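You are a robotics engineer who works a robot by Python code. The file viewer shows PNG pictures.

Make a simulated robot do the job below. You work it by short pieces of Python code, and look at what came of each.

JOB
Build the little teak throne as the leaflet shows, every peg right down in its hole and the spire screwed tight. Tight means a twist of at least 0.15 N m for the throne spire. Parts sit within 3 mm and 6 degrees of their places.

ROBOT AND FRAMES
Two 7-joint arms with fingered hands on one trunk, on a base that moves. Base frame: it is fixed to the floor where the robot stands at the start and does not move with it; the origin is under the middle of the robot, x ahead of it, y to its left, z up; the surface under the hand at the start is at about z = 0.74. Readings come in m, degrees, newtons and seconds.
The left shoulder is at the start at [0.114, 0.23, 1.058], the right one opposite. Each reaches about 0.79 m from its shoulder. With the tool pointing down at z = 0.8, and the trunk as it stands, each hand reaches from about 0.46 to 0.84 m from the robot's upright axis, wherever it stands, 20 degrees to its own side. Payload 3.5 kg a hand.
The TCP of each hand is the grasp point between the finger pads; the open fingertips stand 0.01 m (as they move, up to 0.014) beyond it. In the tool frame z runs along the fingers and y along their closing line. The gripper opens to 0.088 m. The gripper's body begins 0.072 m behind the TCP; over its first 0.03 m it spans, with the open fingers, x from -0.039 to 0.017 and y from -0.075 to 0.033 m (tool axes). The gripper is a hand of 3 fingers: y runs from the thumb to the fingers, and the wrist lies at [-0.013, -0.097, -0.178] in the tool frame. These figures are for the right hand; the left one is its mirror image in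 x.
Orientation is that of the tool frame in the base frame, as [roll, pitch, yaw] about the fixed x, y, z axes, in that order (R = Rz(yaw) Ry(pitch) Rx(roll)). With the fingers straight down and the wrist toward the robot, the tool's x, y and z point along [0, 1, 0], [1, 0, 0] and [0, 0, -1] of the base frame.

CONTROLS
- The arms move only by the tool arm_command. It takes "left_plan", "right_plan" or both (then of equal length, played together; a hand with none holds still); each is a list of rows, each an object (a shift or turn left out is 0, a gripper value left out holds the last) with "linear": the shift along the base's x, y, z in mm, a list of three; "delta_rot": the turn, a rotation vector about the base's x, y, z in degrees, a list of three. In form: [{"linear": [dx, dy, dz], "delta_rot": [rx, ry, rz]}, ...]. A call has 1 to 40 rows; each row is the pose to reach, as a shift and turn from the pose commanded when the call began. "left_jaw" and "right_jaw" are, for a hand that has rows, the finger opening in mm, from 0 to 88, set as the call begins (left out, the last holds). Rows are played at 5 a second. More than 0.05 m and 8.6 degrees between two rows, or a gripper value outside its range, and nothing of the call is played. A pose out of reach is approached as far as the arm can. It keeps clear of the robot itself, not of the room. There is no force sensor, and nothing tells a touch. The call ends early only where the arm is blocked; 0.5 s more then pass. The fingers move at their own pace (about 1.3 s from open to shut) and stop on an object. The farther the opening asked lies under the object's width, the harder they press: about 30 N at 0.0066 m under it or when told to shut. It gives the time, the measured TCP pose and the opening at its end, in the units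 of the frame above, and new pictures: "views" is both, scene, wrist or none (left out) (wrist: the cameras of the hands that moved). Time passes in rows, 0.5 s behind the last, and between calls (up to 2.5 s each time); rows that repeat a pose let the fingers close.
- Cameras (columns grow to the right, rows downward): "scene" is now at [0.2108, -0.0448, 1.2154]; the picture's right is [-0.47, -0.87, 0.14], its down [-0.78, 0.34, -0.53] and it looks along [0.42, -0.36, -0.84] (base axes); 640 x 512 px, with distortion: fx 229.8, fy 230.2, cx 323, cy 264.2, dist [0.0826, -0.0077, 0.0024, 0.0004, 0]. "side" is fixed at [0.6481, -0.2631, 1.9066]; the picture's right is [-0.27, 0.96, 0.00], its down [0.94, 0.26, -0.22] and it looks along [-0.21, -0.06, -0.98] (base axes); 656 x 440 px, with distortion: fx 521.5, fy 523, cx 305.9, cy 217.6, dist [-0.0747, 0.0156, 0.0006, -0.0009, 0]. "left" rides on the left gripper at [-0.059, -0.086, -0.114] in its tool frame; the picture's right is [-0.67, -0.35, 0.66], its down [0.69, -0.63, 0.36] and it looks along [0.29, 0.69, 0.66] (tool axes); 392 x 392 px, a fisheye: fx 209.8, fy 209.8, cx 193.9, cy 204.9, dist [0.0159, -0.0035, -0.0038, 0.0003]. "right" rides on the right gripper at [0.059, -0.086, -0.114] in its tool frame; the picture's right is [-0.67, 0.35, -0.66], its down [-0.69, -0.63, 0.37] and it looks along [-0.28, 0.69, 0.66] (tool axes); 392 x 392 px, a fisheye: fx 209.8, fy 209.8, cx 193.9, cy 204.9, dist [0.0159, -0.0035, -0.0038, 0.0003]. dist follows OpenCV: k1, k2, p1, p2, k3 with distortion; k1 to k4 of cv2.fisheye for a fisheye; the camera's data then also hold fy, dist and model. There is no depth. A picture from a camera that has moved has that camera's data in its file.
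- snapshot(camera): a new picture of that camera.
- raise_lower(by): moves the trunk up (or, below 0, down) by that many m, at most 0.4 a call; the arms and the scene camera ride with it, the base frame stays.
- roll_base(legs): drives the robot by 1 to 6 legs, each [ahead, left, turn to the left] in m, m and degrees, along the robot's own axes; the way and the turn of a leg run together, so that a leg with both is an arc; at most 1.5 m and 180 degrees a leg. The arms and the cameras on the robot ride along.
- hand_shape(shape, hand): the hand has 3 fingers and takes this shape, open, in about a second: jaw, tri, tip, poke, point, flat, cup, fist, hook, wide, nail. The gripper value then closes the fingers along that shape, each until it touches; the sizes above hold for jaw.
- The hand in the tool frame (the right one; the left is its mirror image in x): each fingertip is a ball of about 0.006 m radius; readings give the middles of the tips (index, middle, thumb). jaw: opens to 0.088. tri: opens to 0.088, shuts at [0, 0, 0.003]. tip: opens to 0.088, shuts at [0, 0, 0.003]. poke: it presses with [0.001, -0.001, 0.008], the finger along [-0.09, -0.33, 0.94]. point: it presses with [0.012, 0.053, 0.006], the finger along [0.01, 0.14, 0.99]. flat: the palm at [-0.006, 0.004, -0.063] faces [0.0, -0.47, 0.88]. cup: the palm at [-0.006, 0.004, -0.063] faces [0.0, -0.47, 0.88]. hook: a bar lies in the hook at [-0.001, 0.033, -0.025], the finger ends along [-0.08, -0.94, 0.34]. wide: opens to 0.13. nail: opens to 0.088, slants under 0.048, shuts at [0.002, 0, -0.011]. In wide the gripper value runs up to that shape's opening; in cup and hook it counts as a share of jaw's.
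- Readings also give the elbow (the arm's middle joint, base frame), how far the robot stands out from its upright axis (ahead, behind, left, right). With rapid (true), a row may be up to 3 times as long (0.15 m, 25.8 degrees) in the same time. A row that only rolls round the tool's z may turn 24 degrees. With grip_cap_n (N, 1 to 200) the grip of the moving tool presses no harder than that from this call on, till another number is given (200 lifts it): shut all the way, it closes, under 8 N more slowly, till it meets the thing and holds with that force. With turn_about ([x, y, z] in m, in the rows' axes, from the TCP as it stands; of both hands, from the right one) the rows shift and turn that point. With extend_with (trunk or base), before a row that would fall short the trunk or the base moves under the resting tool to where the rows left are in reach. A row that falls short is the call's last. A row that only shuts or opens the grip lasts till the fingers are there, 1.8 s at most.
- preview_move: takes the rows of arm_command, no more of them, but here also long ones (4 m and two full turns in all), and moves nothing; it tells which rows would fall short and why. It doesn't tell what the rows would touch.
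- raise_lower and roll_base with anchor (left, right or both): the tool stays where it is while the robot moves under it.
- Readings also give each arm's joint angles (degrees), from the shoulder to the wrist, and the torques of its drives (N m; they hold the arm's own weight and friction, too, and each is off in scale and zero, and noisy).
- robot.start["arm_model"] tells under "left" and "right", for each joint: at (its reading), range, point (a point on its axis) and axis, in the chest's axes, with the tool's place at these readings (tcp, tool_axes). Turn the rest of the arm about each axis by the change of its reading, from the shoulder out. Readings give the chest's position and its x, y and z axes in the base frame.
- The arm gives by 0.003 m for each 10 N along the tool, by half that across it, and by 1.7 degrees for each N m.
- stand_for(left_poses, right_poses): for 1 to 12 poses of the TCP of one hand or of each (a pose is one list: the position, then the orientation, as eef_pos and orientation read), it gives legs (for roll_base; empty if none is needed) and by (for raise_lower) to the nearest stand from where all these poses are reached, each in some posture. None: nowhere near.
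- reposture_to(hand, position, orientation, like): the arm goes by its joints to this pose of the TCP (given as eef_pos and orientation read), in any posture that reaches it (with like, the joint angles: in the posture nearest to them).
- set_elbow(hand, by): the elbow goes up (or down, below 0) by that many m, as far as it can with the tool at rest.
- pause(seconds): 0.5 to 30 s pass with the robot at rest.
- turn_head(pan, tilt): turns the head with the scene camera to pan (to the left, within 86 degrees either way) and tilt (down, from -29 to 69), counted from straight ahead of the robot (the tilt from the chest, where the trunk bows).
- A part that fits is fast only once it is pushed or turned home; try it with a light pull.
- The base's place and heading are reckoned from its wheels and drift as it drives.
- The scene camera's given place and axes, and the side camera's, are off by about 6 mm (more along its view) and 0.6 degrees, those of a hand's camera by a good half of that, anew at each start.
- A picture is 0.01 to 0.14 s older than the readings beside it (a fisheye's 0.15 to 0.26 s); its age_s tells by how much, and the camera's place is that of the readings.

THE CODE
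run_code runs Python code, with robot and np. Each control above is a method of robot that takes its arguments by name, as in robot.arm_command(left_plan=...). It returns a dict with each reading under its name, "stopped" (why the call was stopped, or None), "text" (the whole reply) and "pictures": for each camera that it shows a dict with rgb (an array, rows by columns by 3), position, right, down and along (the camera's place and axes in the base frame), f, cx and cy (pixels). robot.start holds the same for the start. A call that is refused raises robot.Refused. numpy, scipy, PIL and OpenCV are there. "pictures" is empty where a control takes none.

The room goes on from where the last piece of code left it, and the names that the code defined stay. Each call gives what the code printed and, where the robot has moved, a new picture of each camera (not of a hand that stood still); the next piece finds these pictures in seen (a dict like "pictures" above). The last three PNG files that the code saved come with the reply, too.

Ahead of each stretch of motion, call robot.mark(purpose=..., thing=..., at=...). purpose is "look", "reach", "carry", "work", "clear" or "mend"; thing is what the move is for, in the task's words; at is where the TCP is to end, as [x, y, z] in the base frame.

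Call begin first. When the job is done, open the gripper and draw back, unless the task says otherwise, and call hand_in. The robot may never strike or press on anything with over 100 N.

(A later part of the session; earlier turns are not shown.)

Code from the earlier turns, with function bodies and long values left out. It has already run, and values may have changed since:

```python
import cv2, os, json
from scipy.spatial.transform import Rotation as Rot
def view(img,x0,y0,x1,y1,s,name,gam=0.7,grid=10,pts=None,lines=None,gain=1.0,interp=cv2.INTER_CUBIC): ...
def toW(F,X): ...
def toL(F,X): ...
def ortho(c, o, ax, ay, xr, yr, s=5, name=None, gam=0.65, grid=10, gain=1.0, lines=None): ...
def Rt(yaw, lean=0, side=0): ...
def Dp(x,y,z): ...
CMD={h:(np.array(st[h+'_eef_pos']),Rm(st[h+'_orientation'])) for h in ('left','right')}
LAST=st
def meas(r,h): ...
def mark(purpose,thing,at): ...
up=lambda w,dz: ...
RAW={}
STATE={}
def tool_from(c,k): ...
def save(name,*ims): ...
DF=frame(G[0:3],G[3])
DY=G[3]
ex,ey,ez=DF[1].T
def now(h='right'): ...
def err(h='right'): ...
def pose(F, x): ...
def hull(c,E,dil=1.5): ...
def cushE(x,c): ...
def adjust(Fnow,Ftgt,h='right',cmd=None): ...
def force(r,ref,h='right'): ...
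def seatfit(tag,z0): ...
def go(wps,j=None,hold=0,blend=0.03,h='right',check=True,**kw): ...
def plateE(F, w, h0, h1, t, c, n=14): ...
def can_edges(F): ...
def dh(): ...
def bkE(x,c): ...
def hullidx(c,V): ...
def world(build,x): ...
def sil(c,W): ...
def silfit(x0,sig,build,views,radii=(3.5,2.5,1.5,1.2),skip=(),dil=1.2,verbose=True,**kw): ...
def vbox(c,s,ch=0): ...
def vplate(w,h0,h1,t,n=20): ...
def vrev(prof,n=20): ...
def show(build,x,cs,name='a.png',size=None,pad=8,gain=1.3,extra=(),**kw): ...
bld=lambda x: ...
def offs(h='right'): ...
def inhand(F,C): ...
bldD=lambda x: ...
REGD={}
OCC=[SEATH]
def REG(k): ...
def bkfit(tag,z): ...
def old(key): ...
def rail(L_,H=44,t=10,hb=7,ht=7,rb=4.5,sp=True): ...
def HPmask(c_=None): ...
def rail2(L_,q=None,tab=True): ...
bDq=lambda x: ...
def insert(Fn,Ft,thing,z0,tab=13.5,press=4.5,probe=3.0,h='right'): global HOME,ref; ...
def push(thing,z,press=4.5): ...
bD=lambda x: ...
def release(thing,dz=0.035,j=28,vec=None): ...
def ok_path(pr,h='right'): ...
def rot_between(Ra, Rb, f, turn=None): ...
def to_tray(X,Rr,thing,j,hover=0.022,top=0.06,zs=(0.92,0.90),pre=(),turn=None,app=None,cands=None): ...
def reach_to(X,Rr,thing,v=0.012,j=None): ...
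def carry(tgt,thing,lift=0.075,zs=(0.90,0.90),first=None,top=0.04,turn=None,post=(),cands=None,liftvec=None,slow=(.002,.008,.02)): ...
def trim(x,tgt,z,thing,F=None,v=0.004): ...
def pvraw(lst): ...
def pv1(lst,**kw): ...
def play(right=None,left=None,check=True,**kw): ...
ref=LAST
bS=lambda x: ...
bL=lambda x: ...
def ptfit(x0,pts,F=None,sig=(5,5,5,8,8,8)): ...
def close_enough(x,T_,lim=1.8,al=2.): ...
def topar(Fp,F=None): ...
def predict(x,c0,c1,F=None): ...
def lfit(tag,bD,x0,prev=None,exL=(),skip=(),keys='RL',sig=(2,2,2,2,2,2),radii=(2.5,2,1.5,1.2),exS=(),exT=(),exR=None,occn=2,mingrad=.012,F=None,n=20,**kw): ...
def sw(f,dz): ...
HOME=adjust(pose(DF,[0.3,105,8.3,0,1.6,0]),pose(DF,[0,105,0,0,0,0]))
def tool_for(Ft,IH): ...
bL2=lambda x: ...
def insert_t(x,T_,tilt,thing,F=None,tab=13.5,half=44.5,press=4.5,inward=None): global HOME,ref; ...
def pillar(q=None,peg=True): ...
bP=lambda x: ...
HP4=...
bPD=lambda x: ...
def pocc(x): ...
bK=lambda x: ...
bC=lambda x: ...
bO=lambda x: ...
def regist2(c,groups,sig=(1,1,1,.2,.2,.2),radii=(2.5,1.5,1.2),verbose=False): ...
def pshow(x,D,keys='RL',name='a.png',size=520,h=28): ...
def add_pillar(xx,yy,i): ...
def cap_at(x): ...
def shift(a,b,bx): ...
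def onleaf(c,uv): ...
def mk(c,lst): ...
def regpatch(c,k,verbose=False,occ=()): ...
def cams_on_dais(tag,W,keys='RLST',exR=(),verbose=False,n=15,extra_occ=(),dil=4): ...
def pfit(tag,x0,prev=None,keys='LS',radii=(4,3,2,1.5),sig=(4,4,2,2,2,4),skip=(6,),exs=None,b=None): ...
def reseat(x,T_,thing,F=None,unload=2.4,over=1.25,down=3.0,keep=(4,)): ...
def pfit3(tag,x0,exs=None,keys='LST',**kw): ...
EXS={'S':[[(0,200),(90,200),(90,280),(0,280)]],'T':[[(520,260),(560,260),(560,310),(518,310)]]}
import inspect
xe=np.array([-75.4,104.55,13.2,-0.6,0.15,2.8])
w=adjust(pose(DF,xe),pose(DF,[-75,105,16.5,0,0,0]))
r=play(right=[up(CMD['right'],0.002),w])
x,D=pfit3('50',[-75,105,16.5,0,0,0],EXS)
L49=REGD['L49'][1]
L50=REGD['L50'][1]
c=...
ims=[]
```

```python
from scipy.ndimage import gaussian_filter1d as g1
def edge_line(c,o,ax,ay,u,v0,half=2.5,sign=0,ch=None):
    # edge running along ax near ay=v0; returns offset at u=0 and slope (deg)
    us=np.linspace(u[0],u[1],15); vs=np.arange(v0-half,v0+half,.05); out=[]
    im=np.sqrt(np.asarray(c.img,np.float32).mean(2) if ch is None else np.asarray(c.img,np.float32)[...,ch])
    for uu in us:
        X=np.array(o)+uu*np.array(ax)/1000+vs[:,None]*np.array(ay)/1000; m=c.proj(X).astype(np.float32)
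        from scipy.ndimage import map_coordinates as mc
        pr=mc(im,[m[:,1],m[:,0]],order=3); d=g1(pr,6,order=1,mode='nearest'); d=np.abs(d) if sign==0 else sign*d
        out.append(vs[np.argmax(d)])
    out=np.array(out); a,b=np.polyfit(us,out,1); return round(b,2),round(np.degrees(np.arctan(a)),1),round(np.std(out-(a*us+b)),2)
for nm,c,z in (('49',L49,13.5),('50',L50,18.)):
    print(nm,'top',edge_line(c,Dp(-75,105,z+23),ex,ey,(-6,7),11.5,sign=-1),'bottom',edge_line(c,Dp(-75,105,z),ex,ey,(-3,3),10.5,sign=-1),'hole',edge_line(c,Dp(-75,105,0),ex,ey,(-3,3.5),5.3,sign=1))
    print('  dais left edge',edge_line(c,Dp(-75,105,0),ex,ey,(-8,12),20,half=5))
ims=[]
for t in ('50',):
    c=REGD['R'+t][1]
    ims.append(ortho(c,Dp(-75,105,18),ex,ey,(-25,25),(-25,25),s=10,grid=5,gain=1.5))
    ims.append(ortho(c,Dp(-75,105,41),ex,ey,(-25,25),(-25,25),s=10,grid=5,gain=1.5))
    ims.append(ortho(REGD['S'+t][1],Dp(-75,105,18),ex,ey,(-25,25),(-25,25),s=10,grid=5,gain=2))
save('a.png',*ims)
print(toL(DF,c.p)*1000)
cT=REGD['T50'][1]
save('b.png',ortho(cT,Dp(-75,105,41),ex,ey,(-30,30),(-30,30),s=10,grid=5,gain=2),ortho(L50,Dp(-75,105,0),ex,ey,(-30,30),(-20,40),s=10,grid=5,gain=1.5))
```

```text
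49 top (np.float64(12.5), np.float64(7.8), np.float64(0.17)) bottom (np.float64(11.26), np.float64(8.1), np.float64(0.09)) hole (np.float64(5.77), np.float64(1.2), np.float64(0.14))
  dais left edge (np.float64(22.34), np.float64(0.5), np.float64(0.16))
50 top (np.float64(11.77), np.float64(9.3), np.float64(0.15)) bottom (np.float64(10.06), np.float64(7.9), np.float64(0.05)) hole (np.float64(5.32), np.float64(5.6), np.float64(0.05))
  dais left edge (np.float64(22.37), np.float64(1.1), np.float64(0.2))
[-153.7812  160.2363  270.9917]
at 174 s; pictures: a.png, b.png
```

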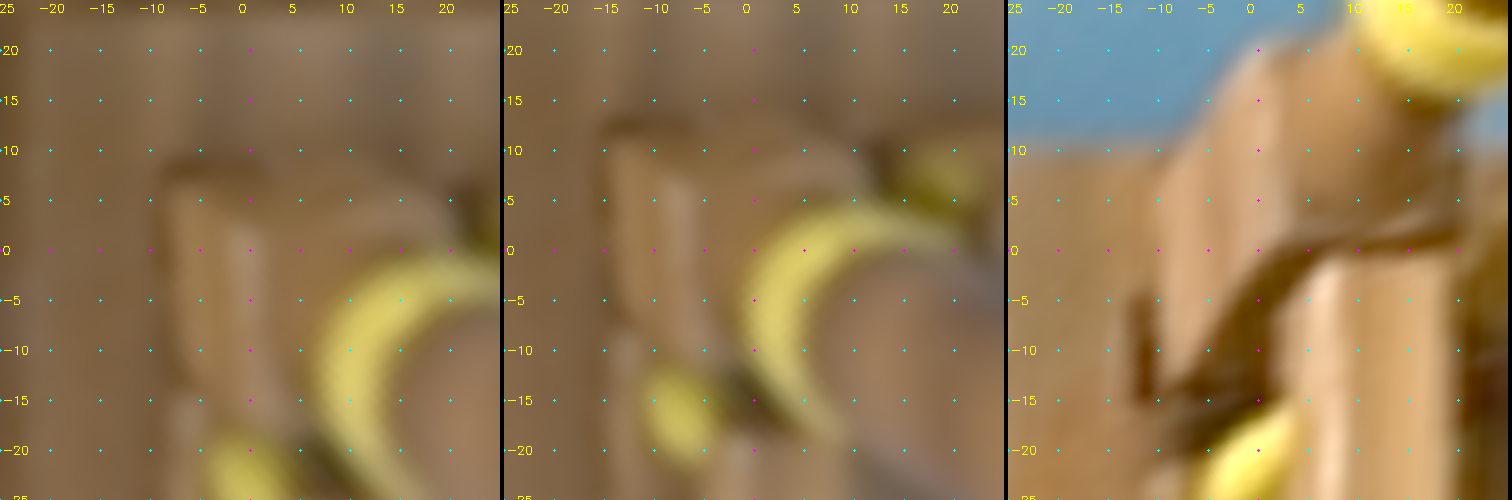

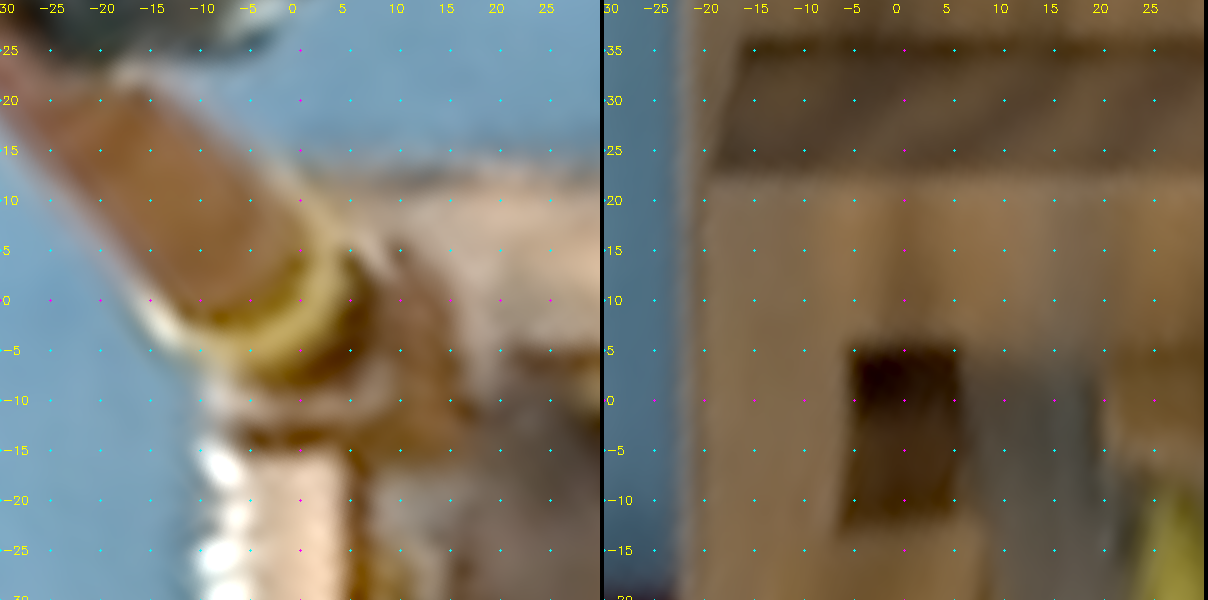

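```python
def views_for(D,x0,keys,tag,exs=None,fingers=True):
    fing=[]
    if fingers:
        p,Rr=tool_from(RAW['R'+tag],'R'); tp=np.array(STATE[tag][0]['right_fingertips'])
        fing=[p+np.vstack([t_+vrev([(.0075,.007),(.009,-.01)],8),t_+vrev([(.012,-.04)],8)+[0,np.sign(t_[1])*.018,0]])@Rr.T for t_ in tp]
    vs=[]
    for k in keys:
        c=D[k]; d0=np.linalg.norm(pose(DF,x0)[0][:2]-c.p[:2])
        front=[w_ for w_ in OCC if np.linalg.norm(w_[:,:2]-c.p[:2],axis=1).min()<d0-0.012]
        vs.append((c,[hull(c,[f_],1.) for f_ in fing+front]+([HP4] if k=='R' else [])+list((exs or {}).get(k,[]))))
    return vs
for tag,z,yw in (('49',13.5,7.5),('50',19,5.5)):
    Dd={k:REGD[k+tag][1] for k in 'LSTR'}
    for keys in ('LS','LT','LST','L'):
        x0=np.array([-75,105,z,0,0,yw]); print(tag,keys,end=' ')
        silfit(x0,[2,2,2 if keys!='L' else .05,1,1,.1],bPD,views_for(Dd,x0,keys,tag,EXS),radii=(2,1.5,1.2),mingrad=.012,skip=(6,))
Dd={k:REGD[k+'50'][1] for k in 'LSTR'}
for keys in ('LS','LT','ST'):
    x0=np.array([75,105,0,0,0,0.]); print('BL',keys,end=' ')
    silfit(x0,[2,2,1,1,1,2],lambda x:[toW(pose(DF,x),v/1000) for v in pillar(peg=False)] if False else bPD(x) if False else bPD(x),views_for(Dd,x0,keys,'50',EXS),radii=(2,1.5,1.2),mingrad=.012,skip=(6,7))
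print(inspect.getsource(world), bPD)
```

```text
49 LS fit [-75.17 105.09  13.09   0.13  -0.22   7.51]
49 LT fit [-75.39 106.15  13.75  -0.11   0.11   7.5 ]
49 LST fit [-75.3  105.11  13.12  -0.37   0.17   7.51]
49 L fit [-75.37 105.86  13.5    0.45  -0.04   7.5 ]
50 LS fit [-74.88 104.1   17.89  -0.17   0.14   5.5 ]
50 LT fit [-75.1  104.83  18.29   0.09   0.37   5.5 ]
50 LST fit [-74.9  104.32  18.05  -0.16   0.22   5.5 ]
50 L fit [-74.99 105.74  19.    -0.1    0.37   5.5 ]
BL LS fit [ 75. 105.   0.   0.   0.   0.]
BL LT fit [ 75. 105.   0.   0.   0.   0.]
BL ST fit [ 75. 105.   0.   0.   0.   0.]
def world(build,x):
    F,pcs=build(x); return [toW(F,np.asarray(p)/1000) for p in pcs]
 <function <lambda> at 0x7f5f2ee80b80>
at 174 s; pictures: none, as the robot has not moved
```

```python
xe=np.array([-75.0,104.8,18.35,0,0.25,5.3]); T_=[-75,105,0,0,0,0]
trim(xe,T_,16,'pillar')
def pf(tag,x0,keys='LST',sig=(3,3,2,1,1,.15),exs=None,sets=('LS','LT','LST')):
    Dd=cams_on_dais(tag,pocc(x0),keys='RLST',dil=4,n=20); out={}
    for ks in sets:
        print(ks,end=' '); out[ks]=silfit(x0,sig,bPD,views_for(Dd,x0,ks,tag,exs),radii=(2.5,1.5,1.2),mingrad=.012,skip=(6,))
    return out,Dd
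o,D=pf('51',np.array([-75,105,16,0,0,0.]),exs=EXS)
c=D['L']; z=o['LST'][2]
print('top',edge_line(c,Dp(-75,105,z+23),ex,ey,(-6,7),11.5,sign=-1),'bottom',edge_line(c,Dp(-75,105,z),ex,ey,(-3,3),10.5,sign=-1),'hole',edge_line(c,Dp(-75,105,0),ex,ey,(-3,3.5),5.3,sign=1))
save('a.png',ortho(D['R'],Dp(-75,105,z),ex,ey,(-25,25),(-25,25),s=10,grid=5,gain=1.5),ortho(c,Dp(-75,105,0),ex,ey,(-25,25),(-25,25),s=10,grid=5,gain=1.5),ortho(c,Dp(-75,105,z+23),ex,ey,(-25,25),(-25,25),s=10,grid=5,gain=1.5))
print(now()[0],err())
```

```text
t=175.1 right pos [0.4733 0.1155 0.9379] err [-0.7  0.4  2.2] rot [0.15 0.08 0.23] w 12.7 tq [12.49, 6.3, 4.6, -2.91, -0.42, -0.29, 0.01] stop None
LS fit [-74.49 102.79  15.36  -0.75   0.14  -0.02]
LT fit [-74.66 105.6   17.61   0.2    0.38  -0.  ]
LST fit [-74.57 102.75  15.37  -1.02   0.3   -0.01]
top (np.float64(9.71), np.float64(1.1), np.float64(0.11)) bottom (np.float64(8.54), np.float64(2.2), np.float64(0.05)) hole (np.float64(5.14), np.float64(1.3), np.float64(0.11))
[0.4745 0.1175 0.9382] (array([0.0005, 0.0024, 0.0025]), array([-0.0252,  0.0397,  0.2751]))
at 175 s; pictures: scene, right, side, a.png
```

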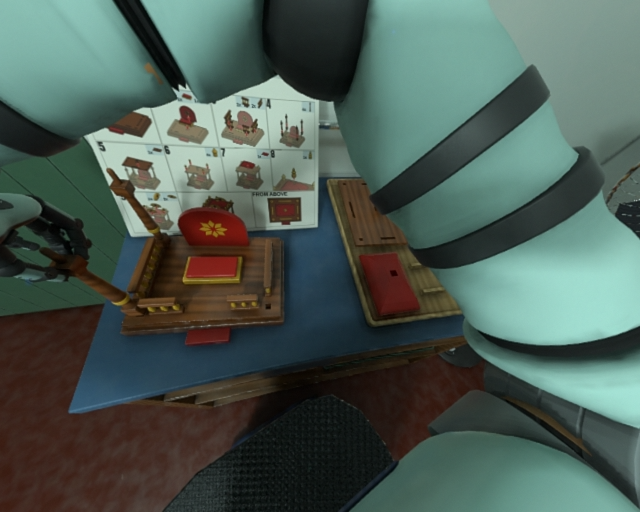

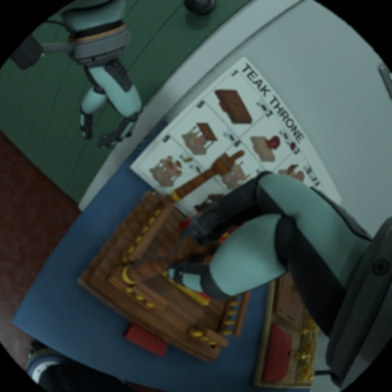

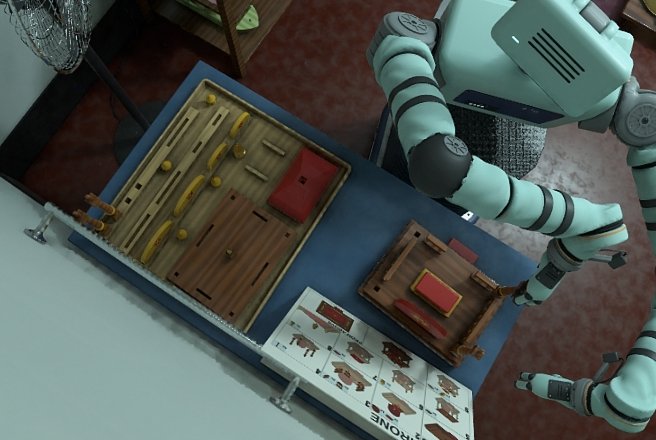

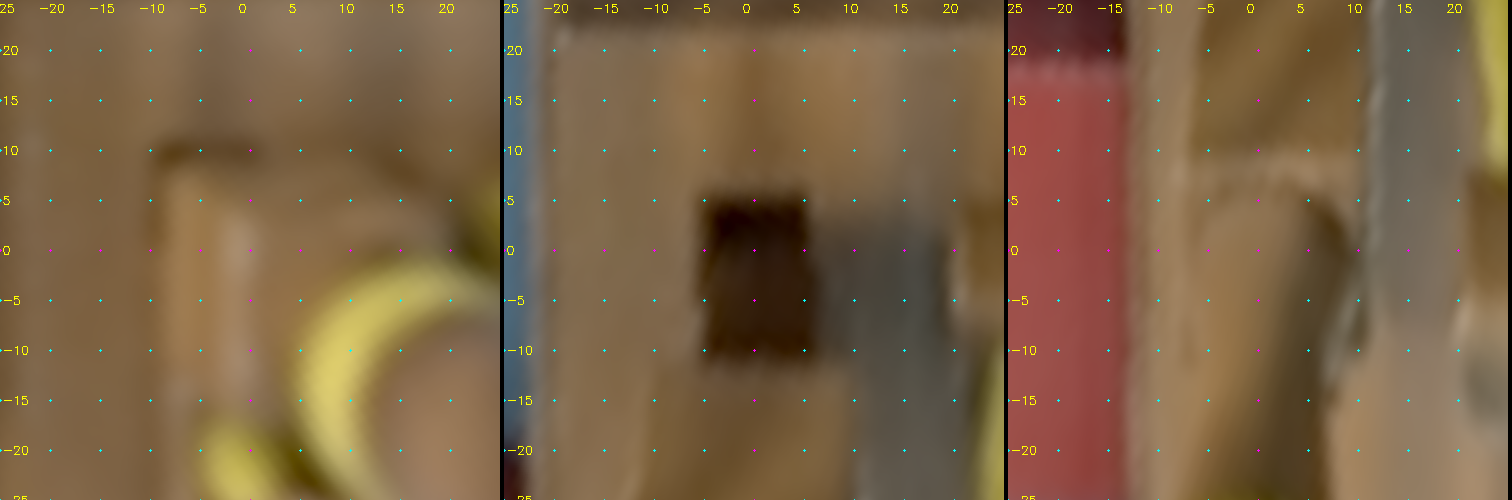

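```python
def oimg(c,o,xr,yr,s=4,ax=None,ay=None):
    ax=ex if ax is None else ax; ay=ey if ay is None else ay
    xs=np.arange(xr[0],xr[1],1/s); ys=np.arange(yr[0],yr[1],1/s); U,V=np.meshgrid(xs,ys)
    X=np.array(o)+U[...,None]*np.array(ax)/1000+V[...,None]*np.array(ay)/1000
    m=c.proj(X.reshape(-1,3)).reshape(*U.shape,2).astype(np.float32)
    return cv2.remap(np.asarray(c.img,np.float32),m[...,0],m[...,1],cv2.INTER_CUBIC)
def yel(im): 
    im=np.sqrt(np.clip(im,0,None)); return (im[...,1]-im[...,2]).astype(np.float32)
def gry(im): return np.sqrt(np.clip(im,0,None)).mean(2).astype(np.float32)
def oshift(ca,cb,pa,pb,h=(8,8),f=gry,s=4):
    A=f(oimg(ca,pa,(-h[0],h[0]),(-h[1],h[1]),s)); B=f(oimg(cb,pb,(-h[0]-8,h[0]+8),(-h[1]-8,h[1]+8),s))
    m=cv2.matchTemplate(B,A,cv2.TM_CCOEFF_NORMED); j,i=np.unravel_index(m.argmax(),m.shape)
    W=np.array([[1,0,i],[0,1,j]],np.float32)
    try: cc,W=cv2.findTransformECC(A,B,W,cv2.MOTION_TRANSLATION,(3,60,1e-6),None,1)
    except Exception: cc=0
    return (W[:,2]/s-8).round(2),round(float(cc),3)
ca=REGD['R49'][1]
save('a.png',*[ortho(REGD['R'+t][1],Dp(-75,105,22),ex,ey,(-40,60),(-70,45),s=5,grid=10,gain=1.5) for t in ('49','50','51')])
for t,z in (('50',18.5),('51',15.5)):
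    cb=REGD['R'+t][1]
    print(t,'corner',oshift(ca,cb,Dp(-100,130,-8),Dp(-100,130,-8),(14,14)))
    for p in ((-79,80,22),(-79,64,22),(-79,48,22),(-42,110,22),(-26,110,22),(-10,110,22)):
        print('   bead',p,oshift(ca,cb,Dp(*p),Dp(*p),(8,8),yel))
    print('   ring',oshift(ca,cb,Dp(-79,108,13.5+46),Dp(-79,108,z+46),(9,9),yel))
```

```text
50 corner (array([2.81, 0.77], dtype=float32), 0.826)
   bead (-79, 80, 22) (array([ 2.39, -0.15], dtype=float32), 0.99)
   bead (-79, 64, 22) (array([ 2.21, -0.23], dtype=float32), 0.995)
   bead (-79, 48, 22) (array([ 1.74, -0.51], dtype=float32), 0.996)
   bead (-42, 110, 22) (array([ 2.37, -0.56], dtype=float32), 0.971)
   bead (-26, 110, 22) (array([ 5.93, -0.56], dtype=float32), 0.979)
   bead (-10, 110, 22) (array([ 4.62, -0.97], dtype=float32), 0.985)
   ring (array([ 3.2 , -1.13], dtype=float32), 0.989)
51 corner (array([1.33, 3.14], dtype=float32), 0.872)
   bead (-79, 80, 22) (array([1.3 , 2.19], dtype=float32), 0.868)
   bead (-79, 64, 22) (array([0.72, 2.55], dtype=float32), 0.994)
   bead (-79, 48, 22) (array([0.64, 2.32], dtype=float32), 0.992)
   bead (-42, 110, 22) (array([0.65, 1.67], dtype=float32), 0.939)
   bead (-26, 110, 22) (array([4.07, 1.74], dtype=float32), 0.963)
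   bead (-10, 110, 22) (array([2.44, 1.88], dtype=float32), 0.975)
   ring (array([2.69, 0.22], dtype=float32), 0.96)
at 175 s; pictures: a.png
```

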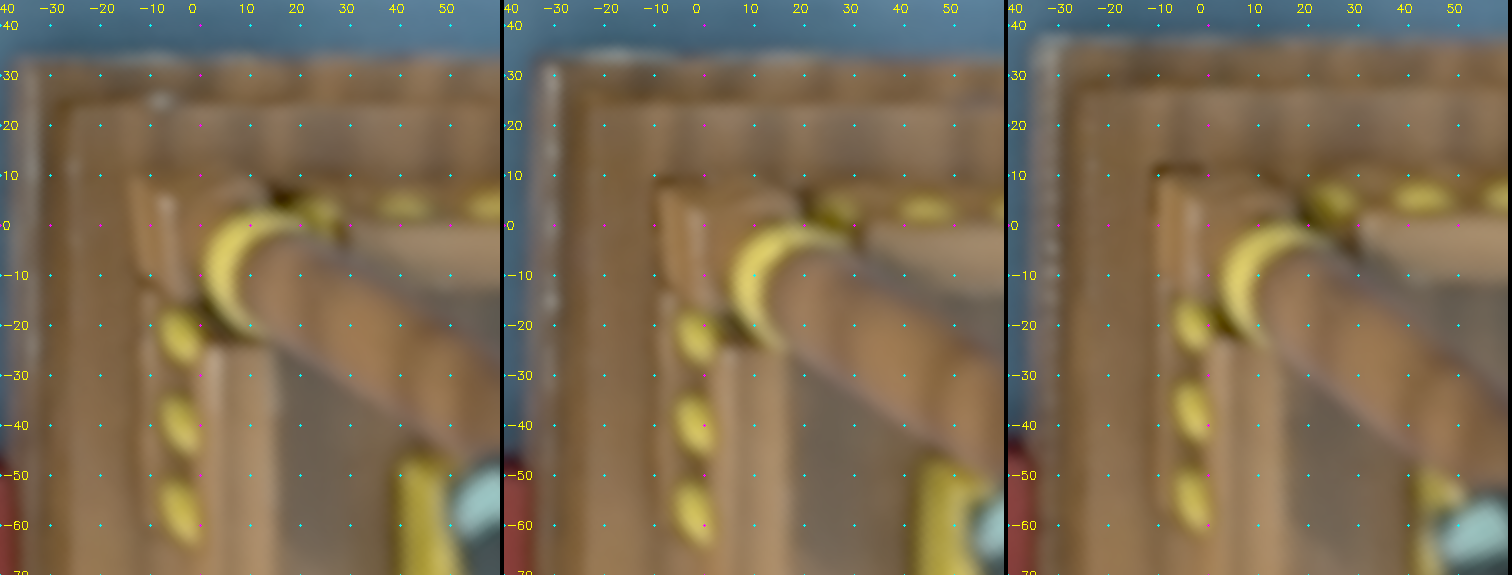

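```python
xe=np.array([-74.55,103.7,15.8,-0.2,0.25,0.6])
ok=insert(pose(DF,xe),pose(DF,T_),'pillar',xe[2],probe=2.5,press=4)
print(ok,now()[0])
o,D=pf('52',np.array([-75,105,0 if ok else 13.5,0,0,0.]),exs=EXS)
save('a.png',view(D['L'].img,280,55,335,115,12,None,gam=.6,gain=1.5),view(D['S'].img,110,280,165,340,12,None,gam=.6,gain=2))
```

```text
t=176.1 right pos [0.4714 0.1177 0.9374] err [-1.9  1.5  6.5] rot [-0.04 -0.11 -0.07] w 12.8 tq [8.66, 5.17, 3.17, -1.43, 0.39, 0.4, -0.13] stop None
probe F [-0.02 -2.16 -7.7   0.43  0.18  0.29] dz 4.3
BLOCKED
False [0.4711 0.119  0.9363]
LS fit [-75.45 103.26  15.01  -0.41  -0.65  -0.02]
LT fit [-75.27 106.48  14.67   1.12  -0.73  -0.02]
LST fit [-75.48 103.19  15.02  -0.76  -0.5   -0.02]
at 176 s; pictures: scene, side, a.png
```

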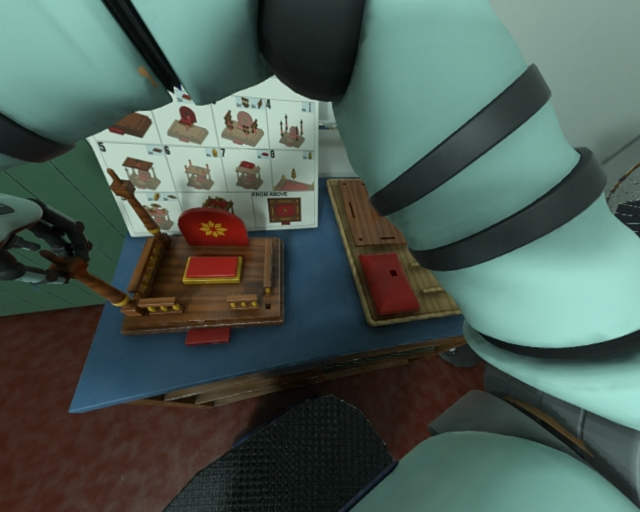

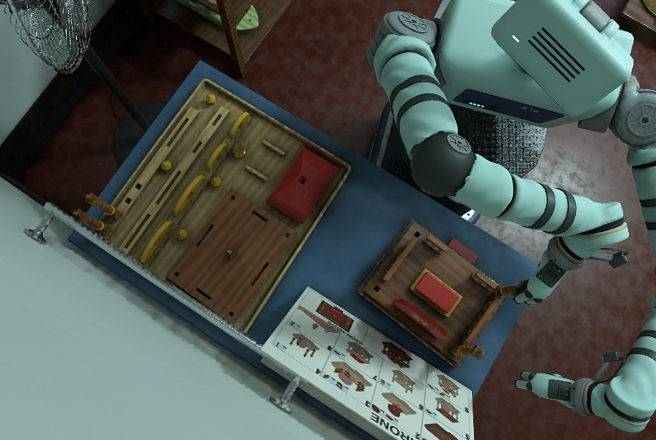

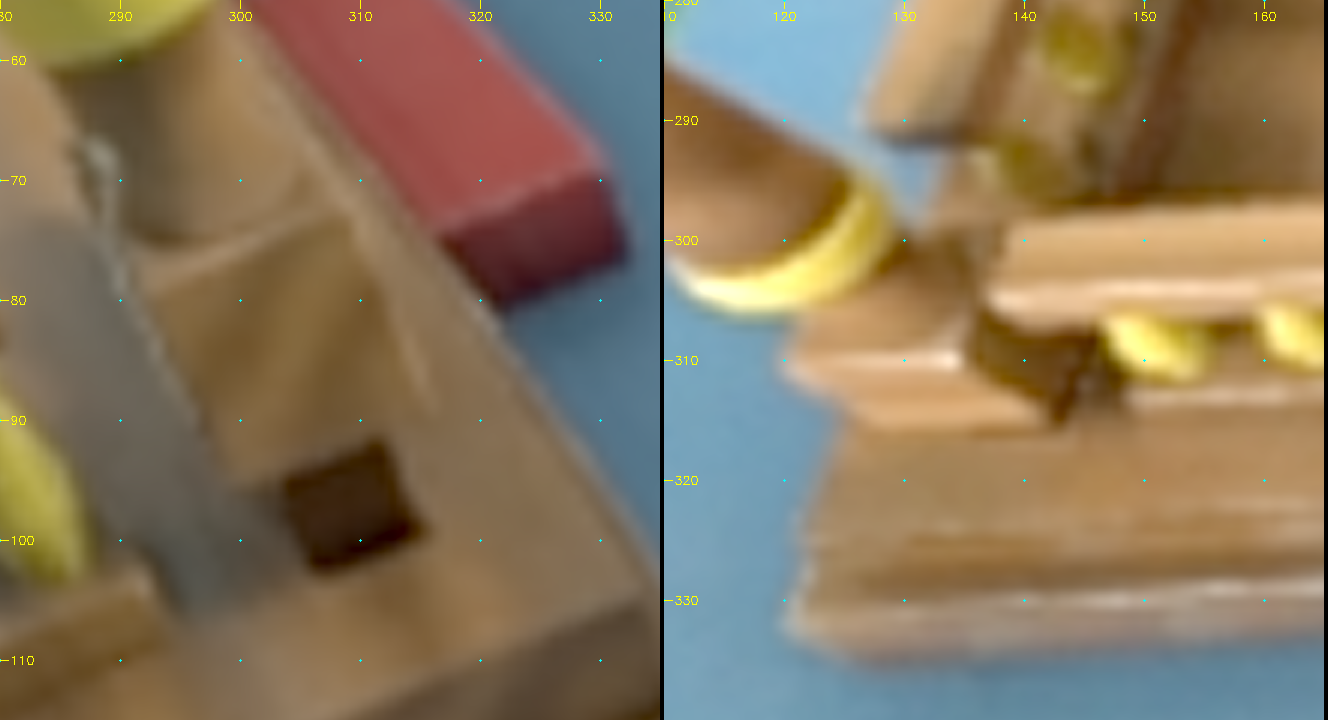

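```python
ims=[ortho(REGD['L'+t][1],Dp(-75,105,0),ex,ey,(-15,15),(-20,15),s=12,grid=5,gain=3,gam=.8) for t in ('49','50','51','52')]
save('a.png',*ims)
for t in ('49','50','51','52'):
    c=REGD['L'+t][1]; im=oimg(c,Dp(-75,105,0),(-3,3),(-16,10),s=2).mean((1,2)); print(t,im.round(0).astype(int).tolist())
    print('   bottom edge on z=0 plane',edge_line(c,Dp(-75,105,0),ex,ey,(-3,3),-10,half=5,sign=-1))
cb=REGD['R52'][1]
for p in ((-79,80,22),(-79,64,22),(-79,48,22),(-42,110,22)):
    print('   bead',p,oshift(ca,cb,Dp(*p),Dp(*p),(8,8),yel))
print('   ring',oshift(ca,cb,Dp(-79,108,13+46),Dp(-79,108,15+46),(9,9),yel))
save('b.png',*[ortho(REGD['S'+t][1],Dp(-75,105,15),ex,ey,(-25,25),(-30,20),s=7.5,grid=5,gain=2) for t in ('49','50','51','52')])
```

```text
49 [40, 39, 39, 39, 38, 37, 37, 36, 35, 34, 34, 33, 33, 33, 33, 33, 32, 32, 31, 28, 25, 22, 18, 14, 11, 9, 8, 8, 8, 8, 9, 9, 10, 10, 11, 11, 10, 10, 9, 9, 8, 9, 11, 13, 16, 20, 22, 24, 25, 25, 26, 26]
   bottom edge on z=0 plane (np.float64(-5.57), np.float64(1.5), np.float64(0.03))
50 [33, 33, 32, 31, 30, 27, 24, 20, 17, 14, 12, 11, 10, 10, 10, 11, 11, 12, 12, 12, 12, 12, 12, 12, 12, 12, 11, 10, 9, 8, 7, 6, 5, 4, 3, 3, 3, 3, 3, 3, 4, 6, 10, 15, 21, 26, 29, 31, 32, 33, 33, 33]
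   bottom edge on z=0 plane (np.float64(-12.29), np.float64(6.3), np.float64(0.05))
51 [28, 28, 28, 29, 29, 28, 27, 24, 21, 18, 14, 11, 8, 7, 6, 6, 6, 7, 7, 7, 8, 8, 8, 8, 8, 8, 8, 8, 8, 7, 7, 6, 5, 4, 4, 3, 2, 2, 2, 3, 4, 7, 12, 18, 24, 29, 32, 34, 34, 34, 34, 34]
   bottom edge on z=0 plane (np.float64(-11.05), np.float64(-1.7), np.float64(0.25))
52 [29, 29, 29, 29, 29, 29, 29, 29, 28, 27, 25, 22, 18, 14, 10, 8, 6, 6, 7, 7, 7, 8, 8, 8, 8, 8, 8, 8, 8, 8, 7, 7, 6, 6, 5, 4, 3, 3, 2, 2, 3, 5, 9, 14, 20, 25, 28, 30, 31, 31, 31, 31]
   bottom edge on z=0 plane (np.float64(-9.65), np.float64(-5.1), np.float64(0.1))
   bead (-79, 80, 22) (array([1.4 , 1.76], dtype=float32), 0.893)
   bead (-79, 64, 22) (array([0.33, 2.19], dtype=float32), 0.991)
   bead (-79, 48, 22) (array([0.33, 2.17], dtype=float32), 0.992)
   bead (-42, 110, 22) (array([0.24, 1.34], dtype=float32), 0.952)
   ring (array([-0.04,  0.45], dtype=float32), 0.919)
at 176 s; pictures: a.png, b.png
```

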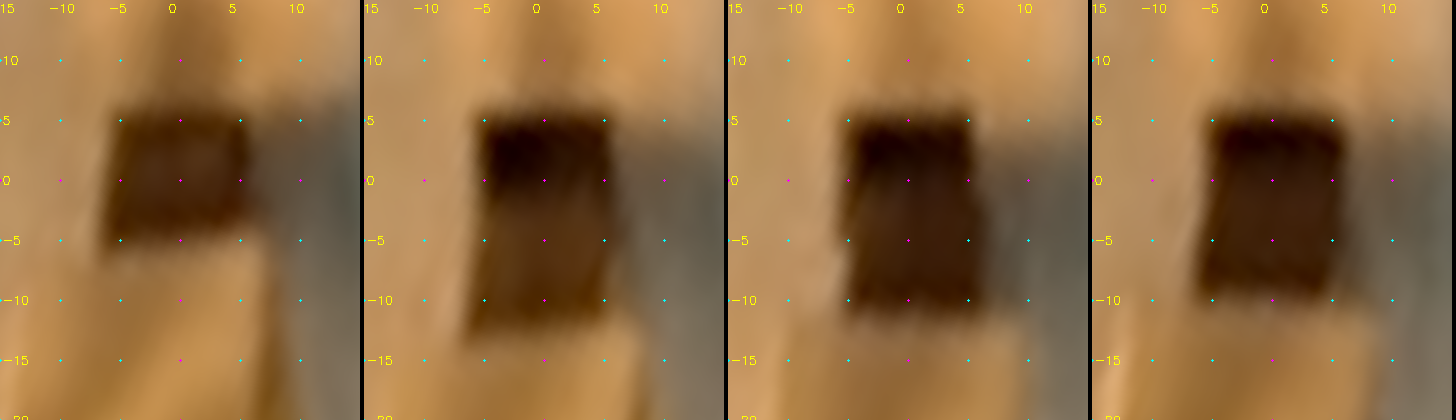

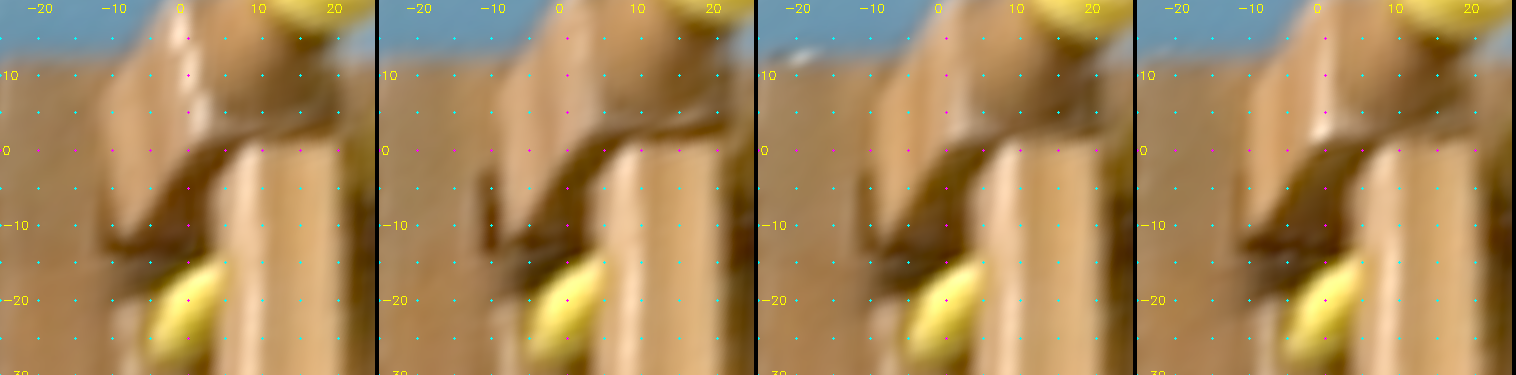

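```python
c0=CMD['right']; w=(c0[0]+[0,0,.0068]+ey*0.0009,c0[1]); mark('mend','pillar',w[0])
r=play(right=[up(c0,.005),w]); print(force(r,ref),now()[0])
o,D=pf('53',np.array([-75,104.5,17,0,0,0.]),exs=EXS,sets=('LS',))
def lgap(t,P=(-75,105)):
    c=REGD['L'+t][1]; im=oimg(c,Dp(*P,0),(-3,3),(-16,10),s=2).mean((1,2)); print(t,im.round(0).astype(int).tolist())
    print('   bottom edge on z=0 plane',edge_line(c,Dp(*P,0),ex,ey,(-3,3),-10,half=5,sign=-1))
lgap('53'); z=o['LS'][2]; c=D['L']
print('top',edge_line(c,Dp(-75,105,z+23),ex,ey,(-6,7),11.5,sign=-1))
cb=REGD['R53'][1]
for p in ((-79,64,22),(-79,48,22),(-42,110,22)):
    print('   bead',p,oshift(ca,cb,Dp(*p),Dp(*p),(8,8),yel))
print('   ring',oshift(ca,cb,Dp(-79,108,13+46),Dp(-79,108,z+46),(9,9),yel))
save('a.png',ortho(c,Dp(-75,105,0),ex,ey,(-15,15),(-20,15),s=12,grid=5,gain=3,gam=.8),ortho(D['S'],Dp(-75,105,z),ex,ey,(-21,21),(-21,21),s=10,grid=5,gain=2),ortho(D['R'],Dp(-75,105,z),ex,ey,(-21,21),(-21,21),s=10,grid=5,gain=2))
```

```text
t=176.8 right pos [0.4702 0.1175 0.9404] err [-3.5  0.5  2.7] rot [-0.1   0.02 -0.07] w 12.7 tq [11.79, 7.19, 4.84, -2.78, -0.53, -0.21, 0.02] stop None
[ 0.39 -1.66  0.02  0.45  0.04  0.26] [0.4712 0.1194 0.9405]
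LS fit [-75.82 103.69  16.68  -0.41  -0.61  -0.02]
53 [29, 29, 29, 29, 28, 27, 24, 21, 18, 14, 11, 9, 8, 7, 7, 8, 8, 8, 8, 8, 8, 8, 9, 9, 9, 9, 8, 8, 7, 7, 6, 5, 4, 3, 3, 2, 2, 2, 2, 2, 4, 7, 12, 18, 23, 28, 31, 33, 33, 34, 34, 34]
   bottom edge on z=0 plane (np.float64(-11.71), np.float64(-6.4), np.float64(0.11))
top (np.float64(11.08), np.float64(0.0), np.float64(0.16))
   bead (-79, 64, 22) (array([0.35, 1.6 ], dtype=float32), 0.994)
   bead (-79, 48, 22) (array([0.39, 1.48], dtype=float32), 0.992)
   bead (-42, 110, 22) (array([0.98, 1.01], dtype=float32), 0.946)
   ring (array([-0.49,  0.3 ], dtype=float32), 0.91)
at 177 s; pictures: scene, right, side, a.png
```

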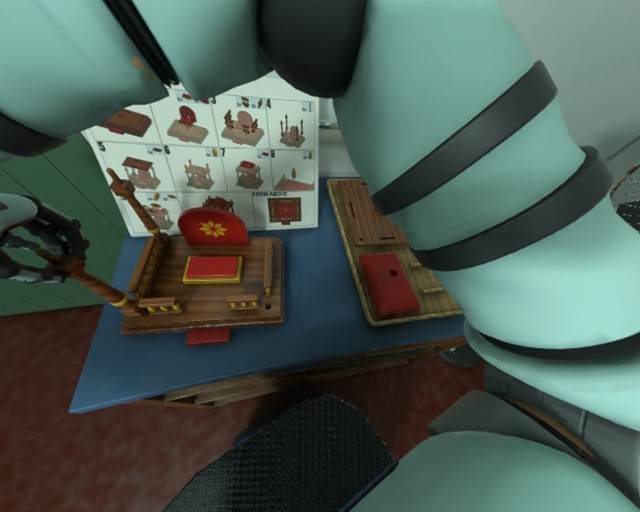

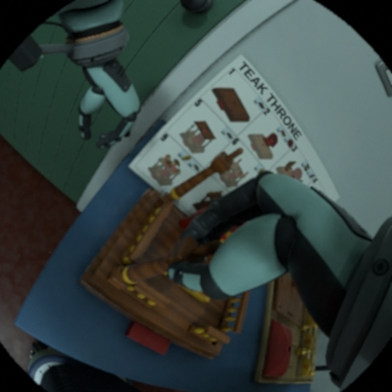

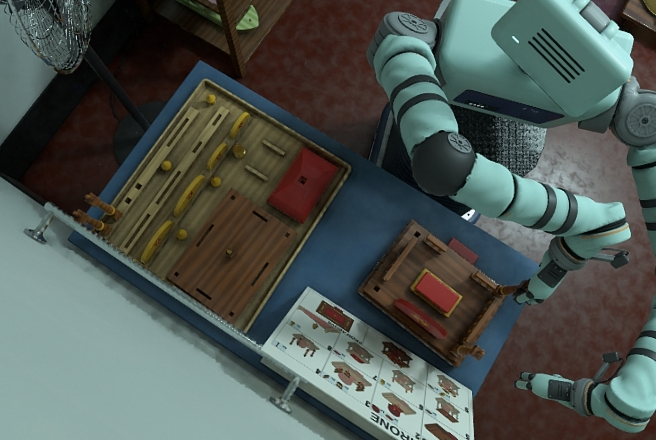

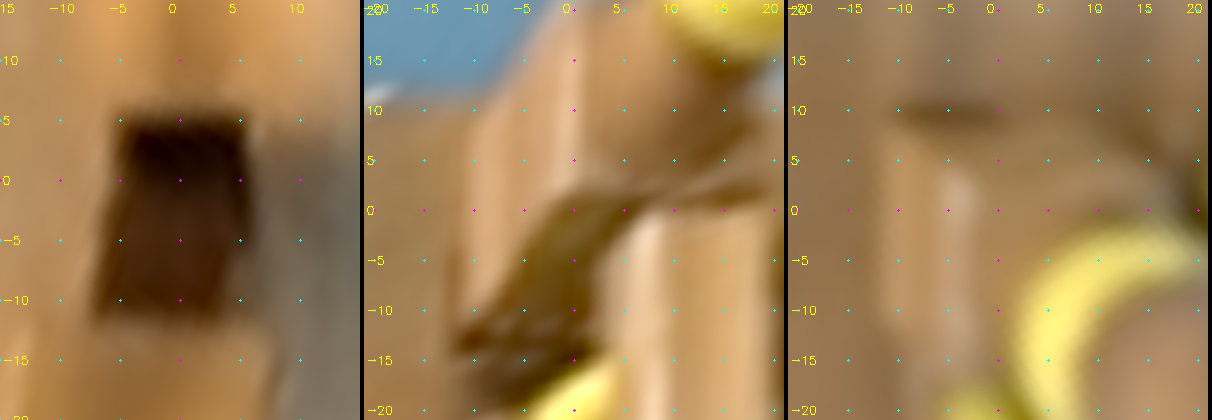

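```python
xe=np.array([-75.85,103.7,16.8,-0.3,-0.55,-0.7])
trim(xe,T_,15.8,'pillar')
def chk(tag,z0=15.8):
    global o,D
    o,D=pf(tag,np.array([-75,105,z0,0,0,0.]),exs=EXS,sets=('LS',))
    lgap(tag); z=o['LS'][2]; c=D['L']
    print('top',edge_line(c,Dp(-75,105,z+23),ex,ey,(-6,7),11.5,sign=-1))
    cb=REGD['R'+tag][1]
    b=np.mean([oshift(ca,cb,Dp(*p),Dp(*p),(8,8),yel)[0] for p in ((-79,64,22),(-79,48,22),(-42,110,22))],0)
    print('   ring rel',oshift(ca,cb,Dp(-79,108,13+46),Dp(-79,108,z+46),(9,9),yel)[0]-b, now()[0])
    save('a.png',ortho(c,Dp(-75,105,0),ex,ey,(-15,15),(-20,15),s=12,grid=5,gain=3,gam=.8),ortho(D['S'],Dp(-75,105,z),ex,ey,(-21,21),(-21,21),s=10,grid=5,gain=2),ortho(D['R'],Dp(-75,105,z),ex,ey,(-21,21),(-21,21),s=10,grid=5,gain=2))
chk('54')
```

```text
t=177.8 right pos [0.4742 0.119  0.9383] err [-1.7  2.3  1.6] rot [-0.06 -0.16 -0.27] w 12.4 tq [12.1, 6.7, 4.97, -2.65, -0.44, -0.17, -0.02] stop None
LS fit [-75.52 104.42  15.64   0.19   0.13  -0.01]
54 [31, 30, 30, 30, 30, 29, 29, 29, 29, 29, 29, 28, 26, 23, 20, 16, 12, 10, 8, 8, 8, 8, 8, 8, 9, 9, 9, 9, 9, 9, 9, 9, 9, 8, 8, 7, 6, 5, 4, 4, 4, 5, 8, 12, 17, 21, 24, 26, 27, 28, 28, 28]
   bottom edge on z=0 plane (np.float64(-8.64), np.float64(-3.4), np.float64(0.06))
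top (np.float64(12.23), np.float64(2.6), np.float64(0.15))
   ring rel [ 0.8967 -0.0233] [0.4745 0.118  0.9375]
at 178 s; pictures: scene, right, side, a.png
```

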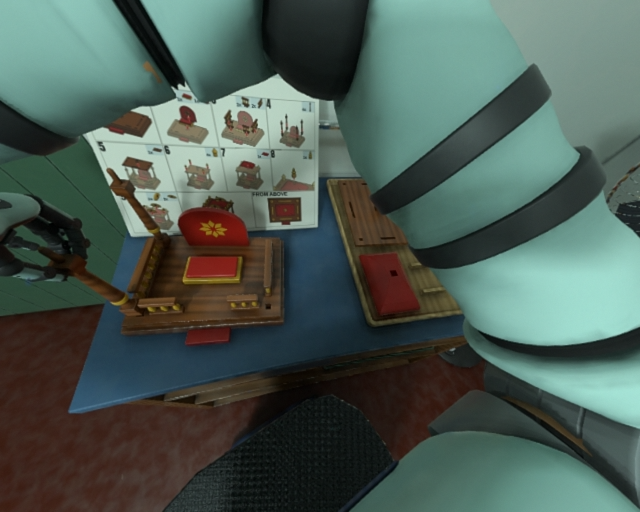

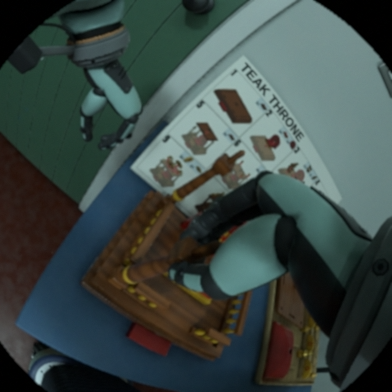

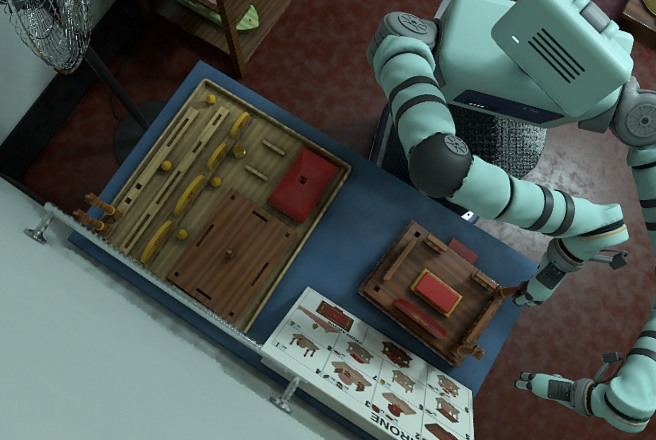

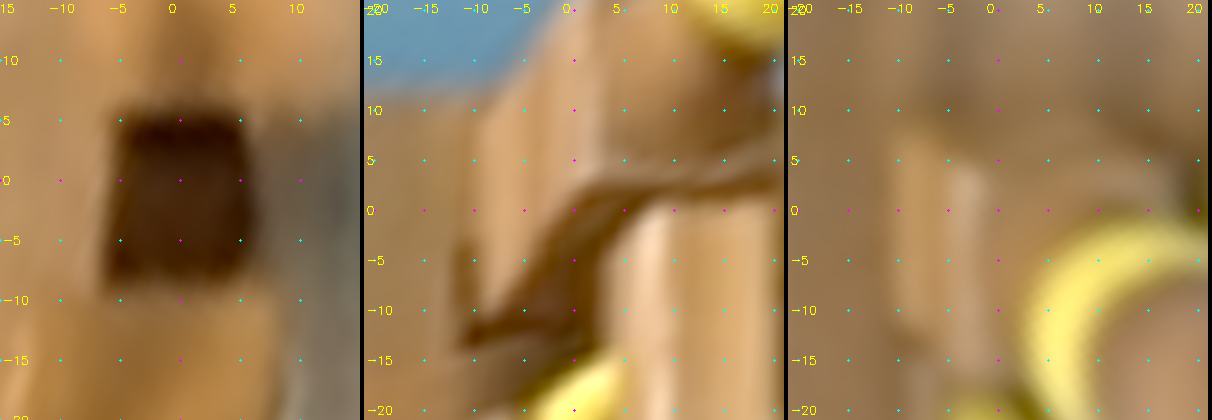

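```python
def insert2(xe,T_,thing,tab=14.3,probe=2.2,press=4,F=None):
    global HOME,ref
    F=F or DF
    HOME=adjust(pose(F,xe),pose(F,T_)); ref=LAST; z0=xe[2]-T_[2]; e0=(meas(LAST,'right')[0]-CMD['right'][0])[2]
    mark('carry',thing,HOME[0])
    zs=[z for z in (tab+2.0,tab+.9) if z<z0-.3]+[tab-.4,tab-probe]
    r=play(right=[up(HOME,z/1000) for z in zs]); Fz=force(r,ref); de=((meas(r,'right')[0]-CMD['right'][0])[2]-e0)*1000; print('probe F',Fz,'dz',round(de,1))
    if Fz[2]<-3.0: print('BLOCKED'); return False
    return push(thing,tab-probe,press)
ok=insert2(np.array([-74.75,104.75,15.3,0,0,0]),T_,'pillar',probe=3)
print(ok,now()[0])
o,D=pf('55',np.array([-75,105,0 if ok else 14,0,0,0.]),exs=EXS,sets=('LS',))
save('a.png',view(D['L'].img,280,55,335,115,12,None,gam=.6,gain=1.5),view(D['S'].img,110,280,165,340,12,None,gam=.6,gain=2))
```

```text
t=178.5 right pos [0.4742 0.1183 0.9351] err [-1.6  1.2  2.4] rot [-0.06 -0.16 -0.27] w 12.4 tq [12.1, 6.31, 4.95, -2.58, -0.49, -0.2, 0.01] stop None
probe F [-0.26  0.59 -0.42 -0.1  -0.14 -0.06] dz 0.8
t=179.7 right pos [0.4745 0.1196 0.923 ] err [-1.3  2.5  5.6] rot [ 0.03 -0.2  -0.17] w 12.4 tq [9.42, 5.54, 3.31, -1.58, 0.03, 0.34, -0.03] stop None
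press F [ 0.35 -1.09 -7.07  0.25 -0.07  0.12]
True [0.4753 0.1194 0.9224]
LS fit [-74.04 105.83   1.3   -0.38  -0.2   -0.  ]
at 180 s; pictures: scene, right, side, a.png
```

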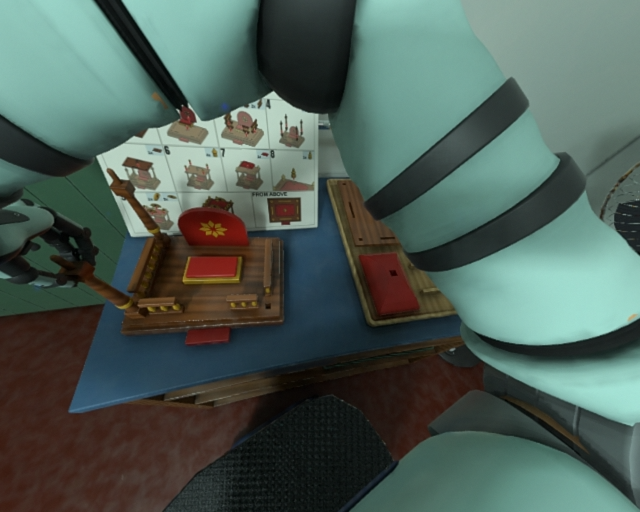

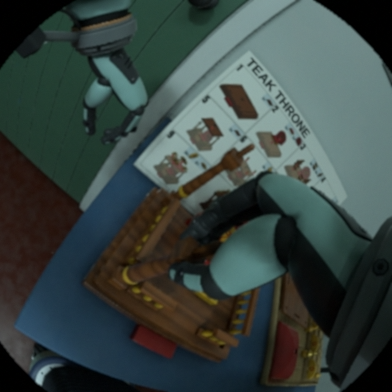

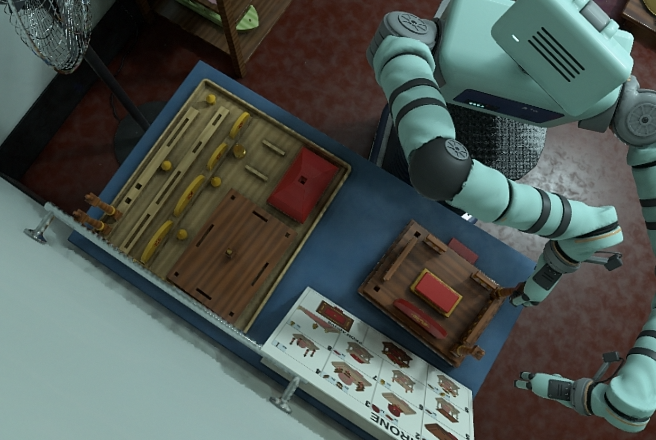

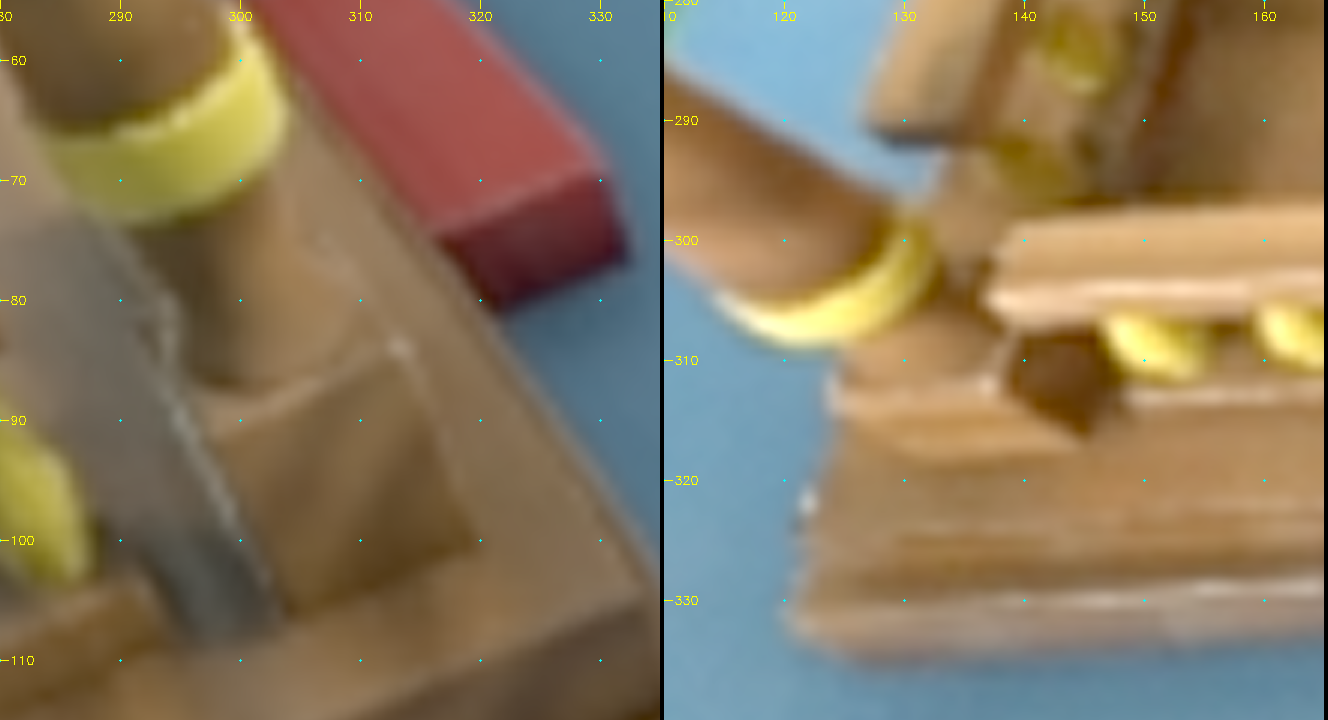

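```python
c=D['L']
print('bottom',edge_line(c,Dp(-75,105,0),ex,ey,(-6,6),10,half=3),'top',edge_line(c,Dp(-75,105,23),ex,ey,(-6,7),11.5,sign=-1))
print('BL bottom',edge_line(c,Dp(75,105,0),ex,ey,(-6,6),10,half=3),'top',edge_line(c,Dp(75,105,23),ex,ey,(-6,7),11.5,half=3))
save('a.png',ortho(c,Dp(-75,115,0),-ex,[0,0,1],(-20,20),(-10,60),s=10,grid=5,gain=2),ortho(c,Dp(75,115,0),-ex,[0,0,1],(-20,20),(-10,60),s=10,grid=5,gain=2))
```

```text
bottom (np.float64(9.21), np.float64(1.3), np.float64(0.17)) top (np.float64(10.18), np.float64(3.5), np.float64(0.17))
BL bottom (np.float64(8.66), np.float64(-2.6), np.float64(0.32)) top (np.float64(10.38), np.float64(24.1), np.float64(1.26))
at 180 s; pictures: a.png
```

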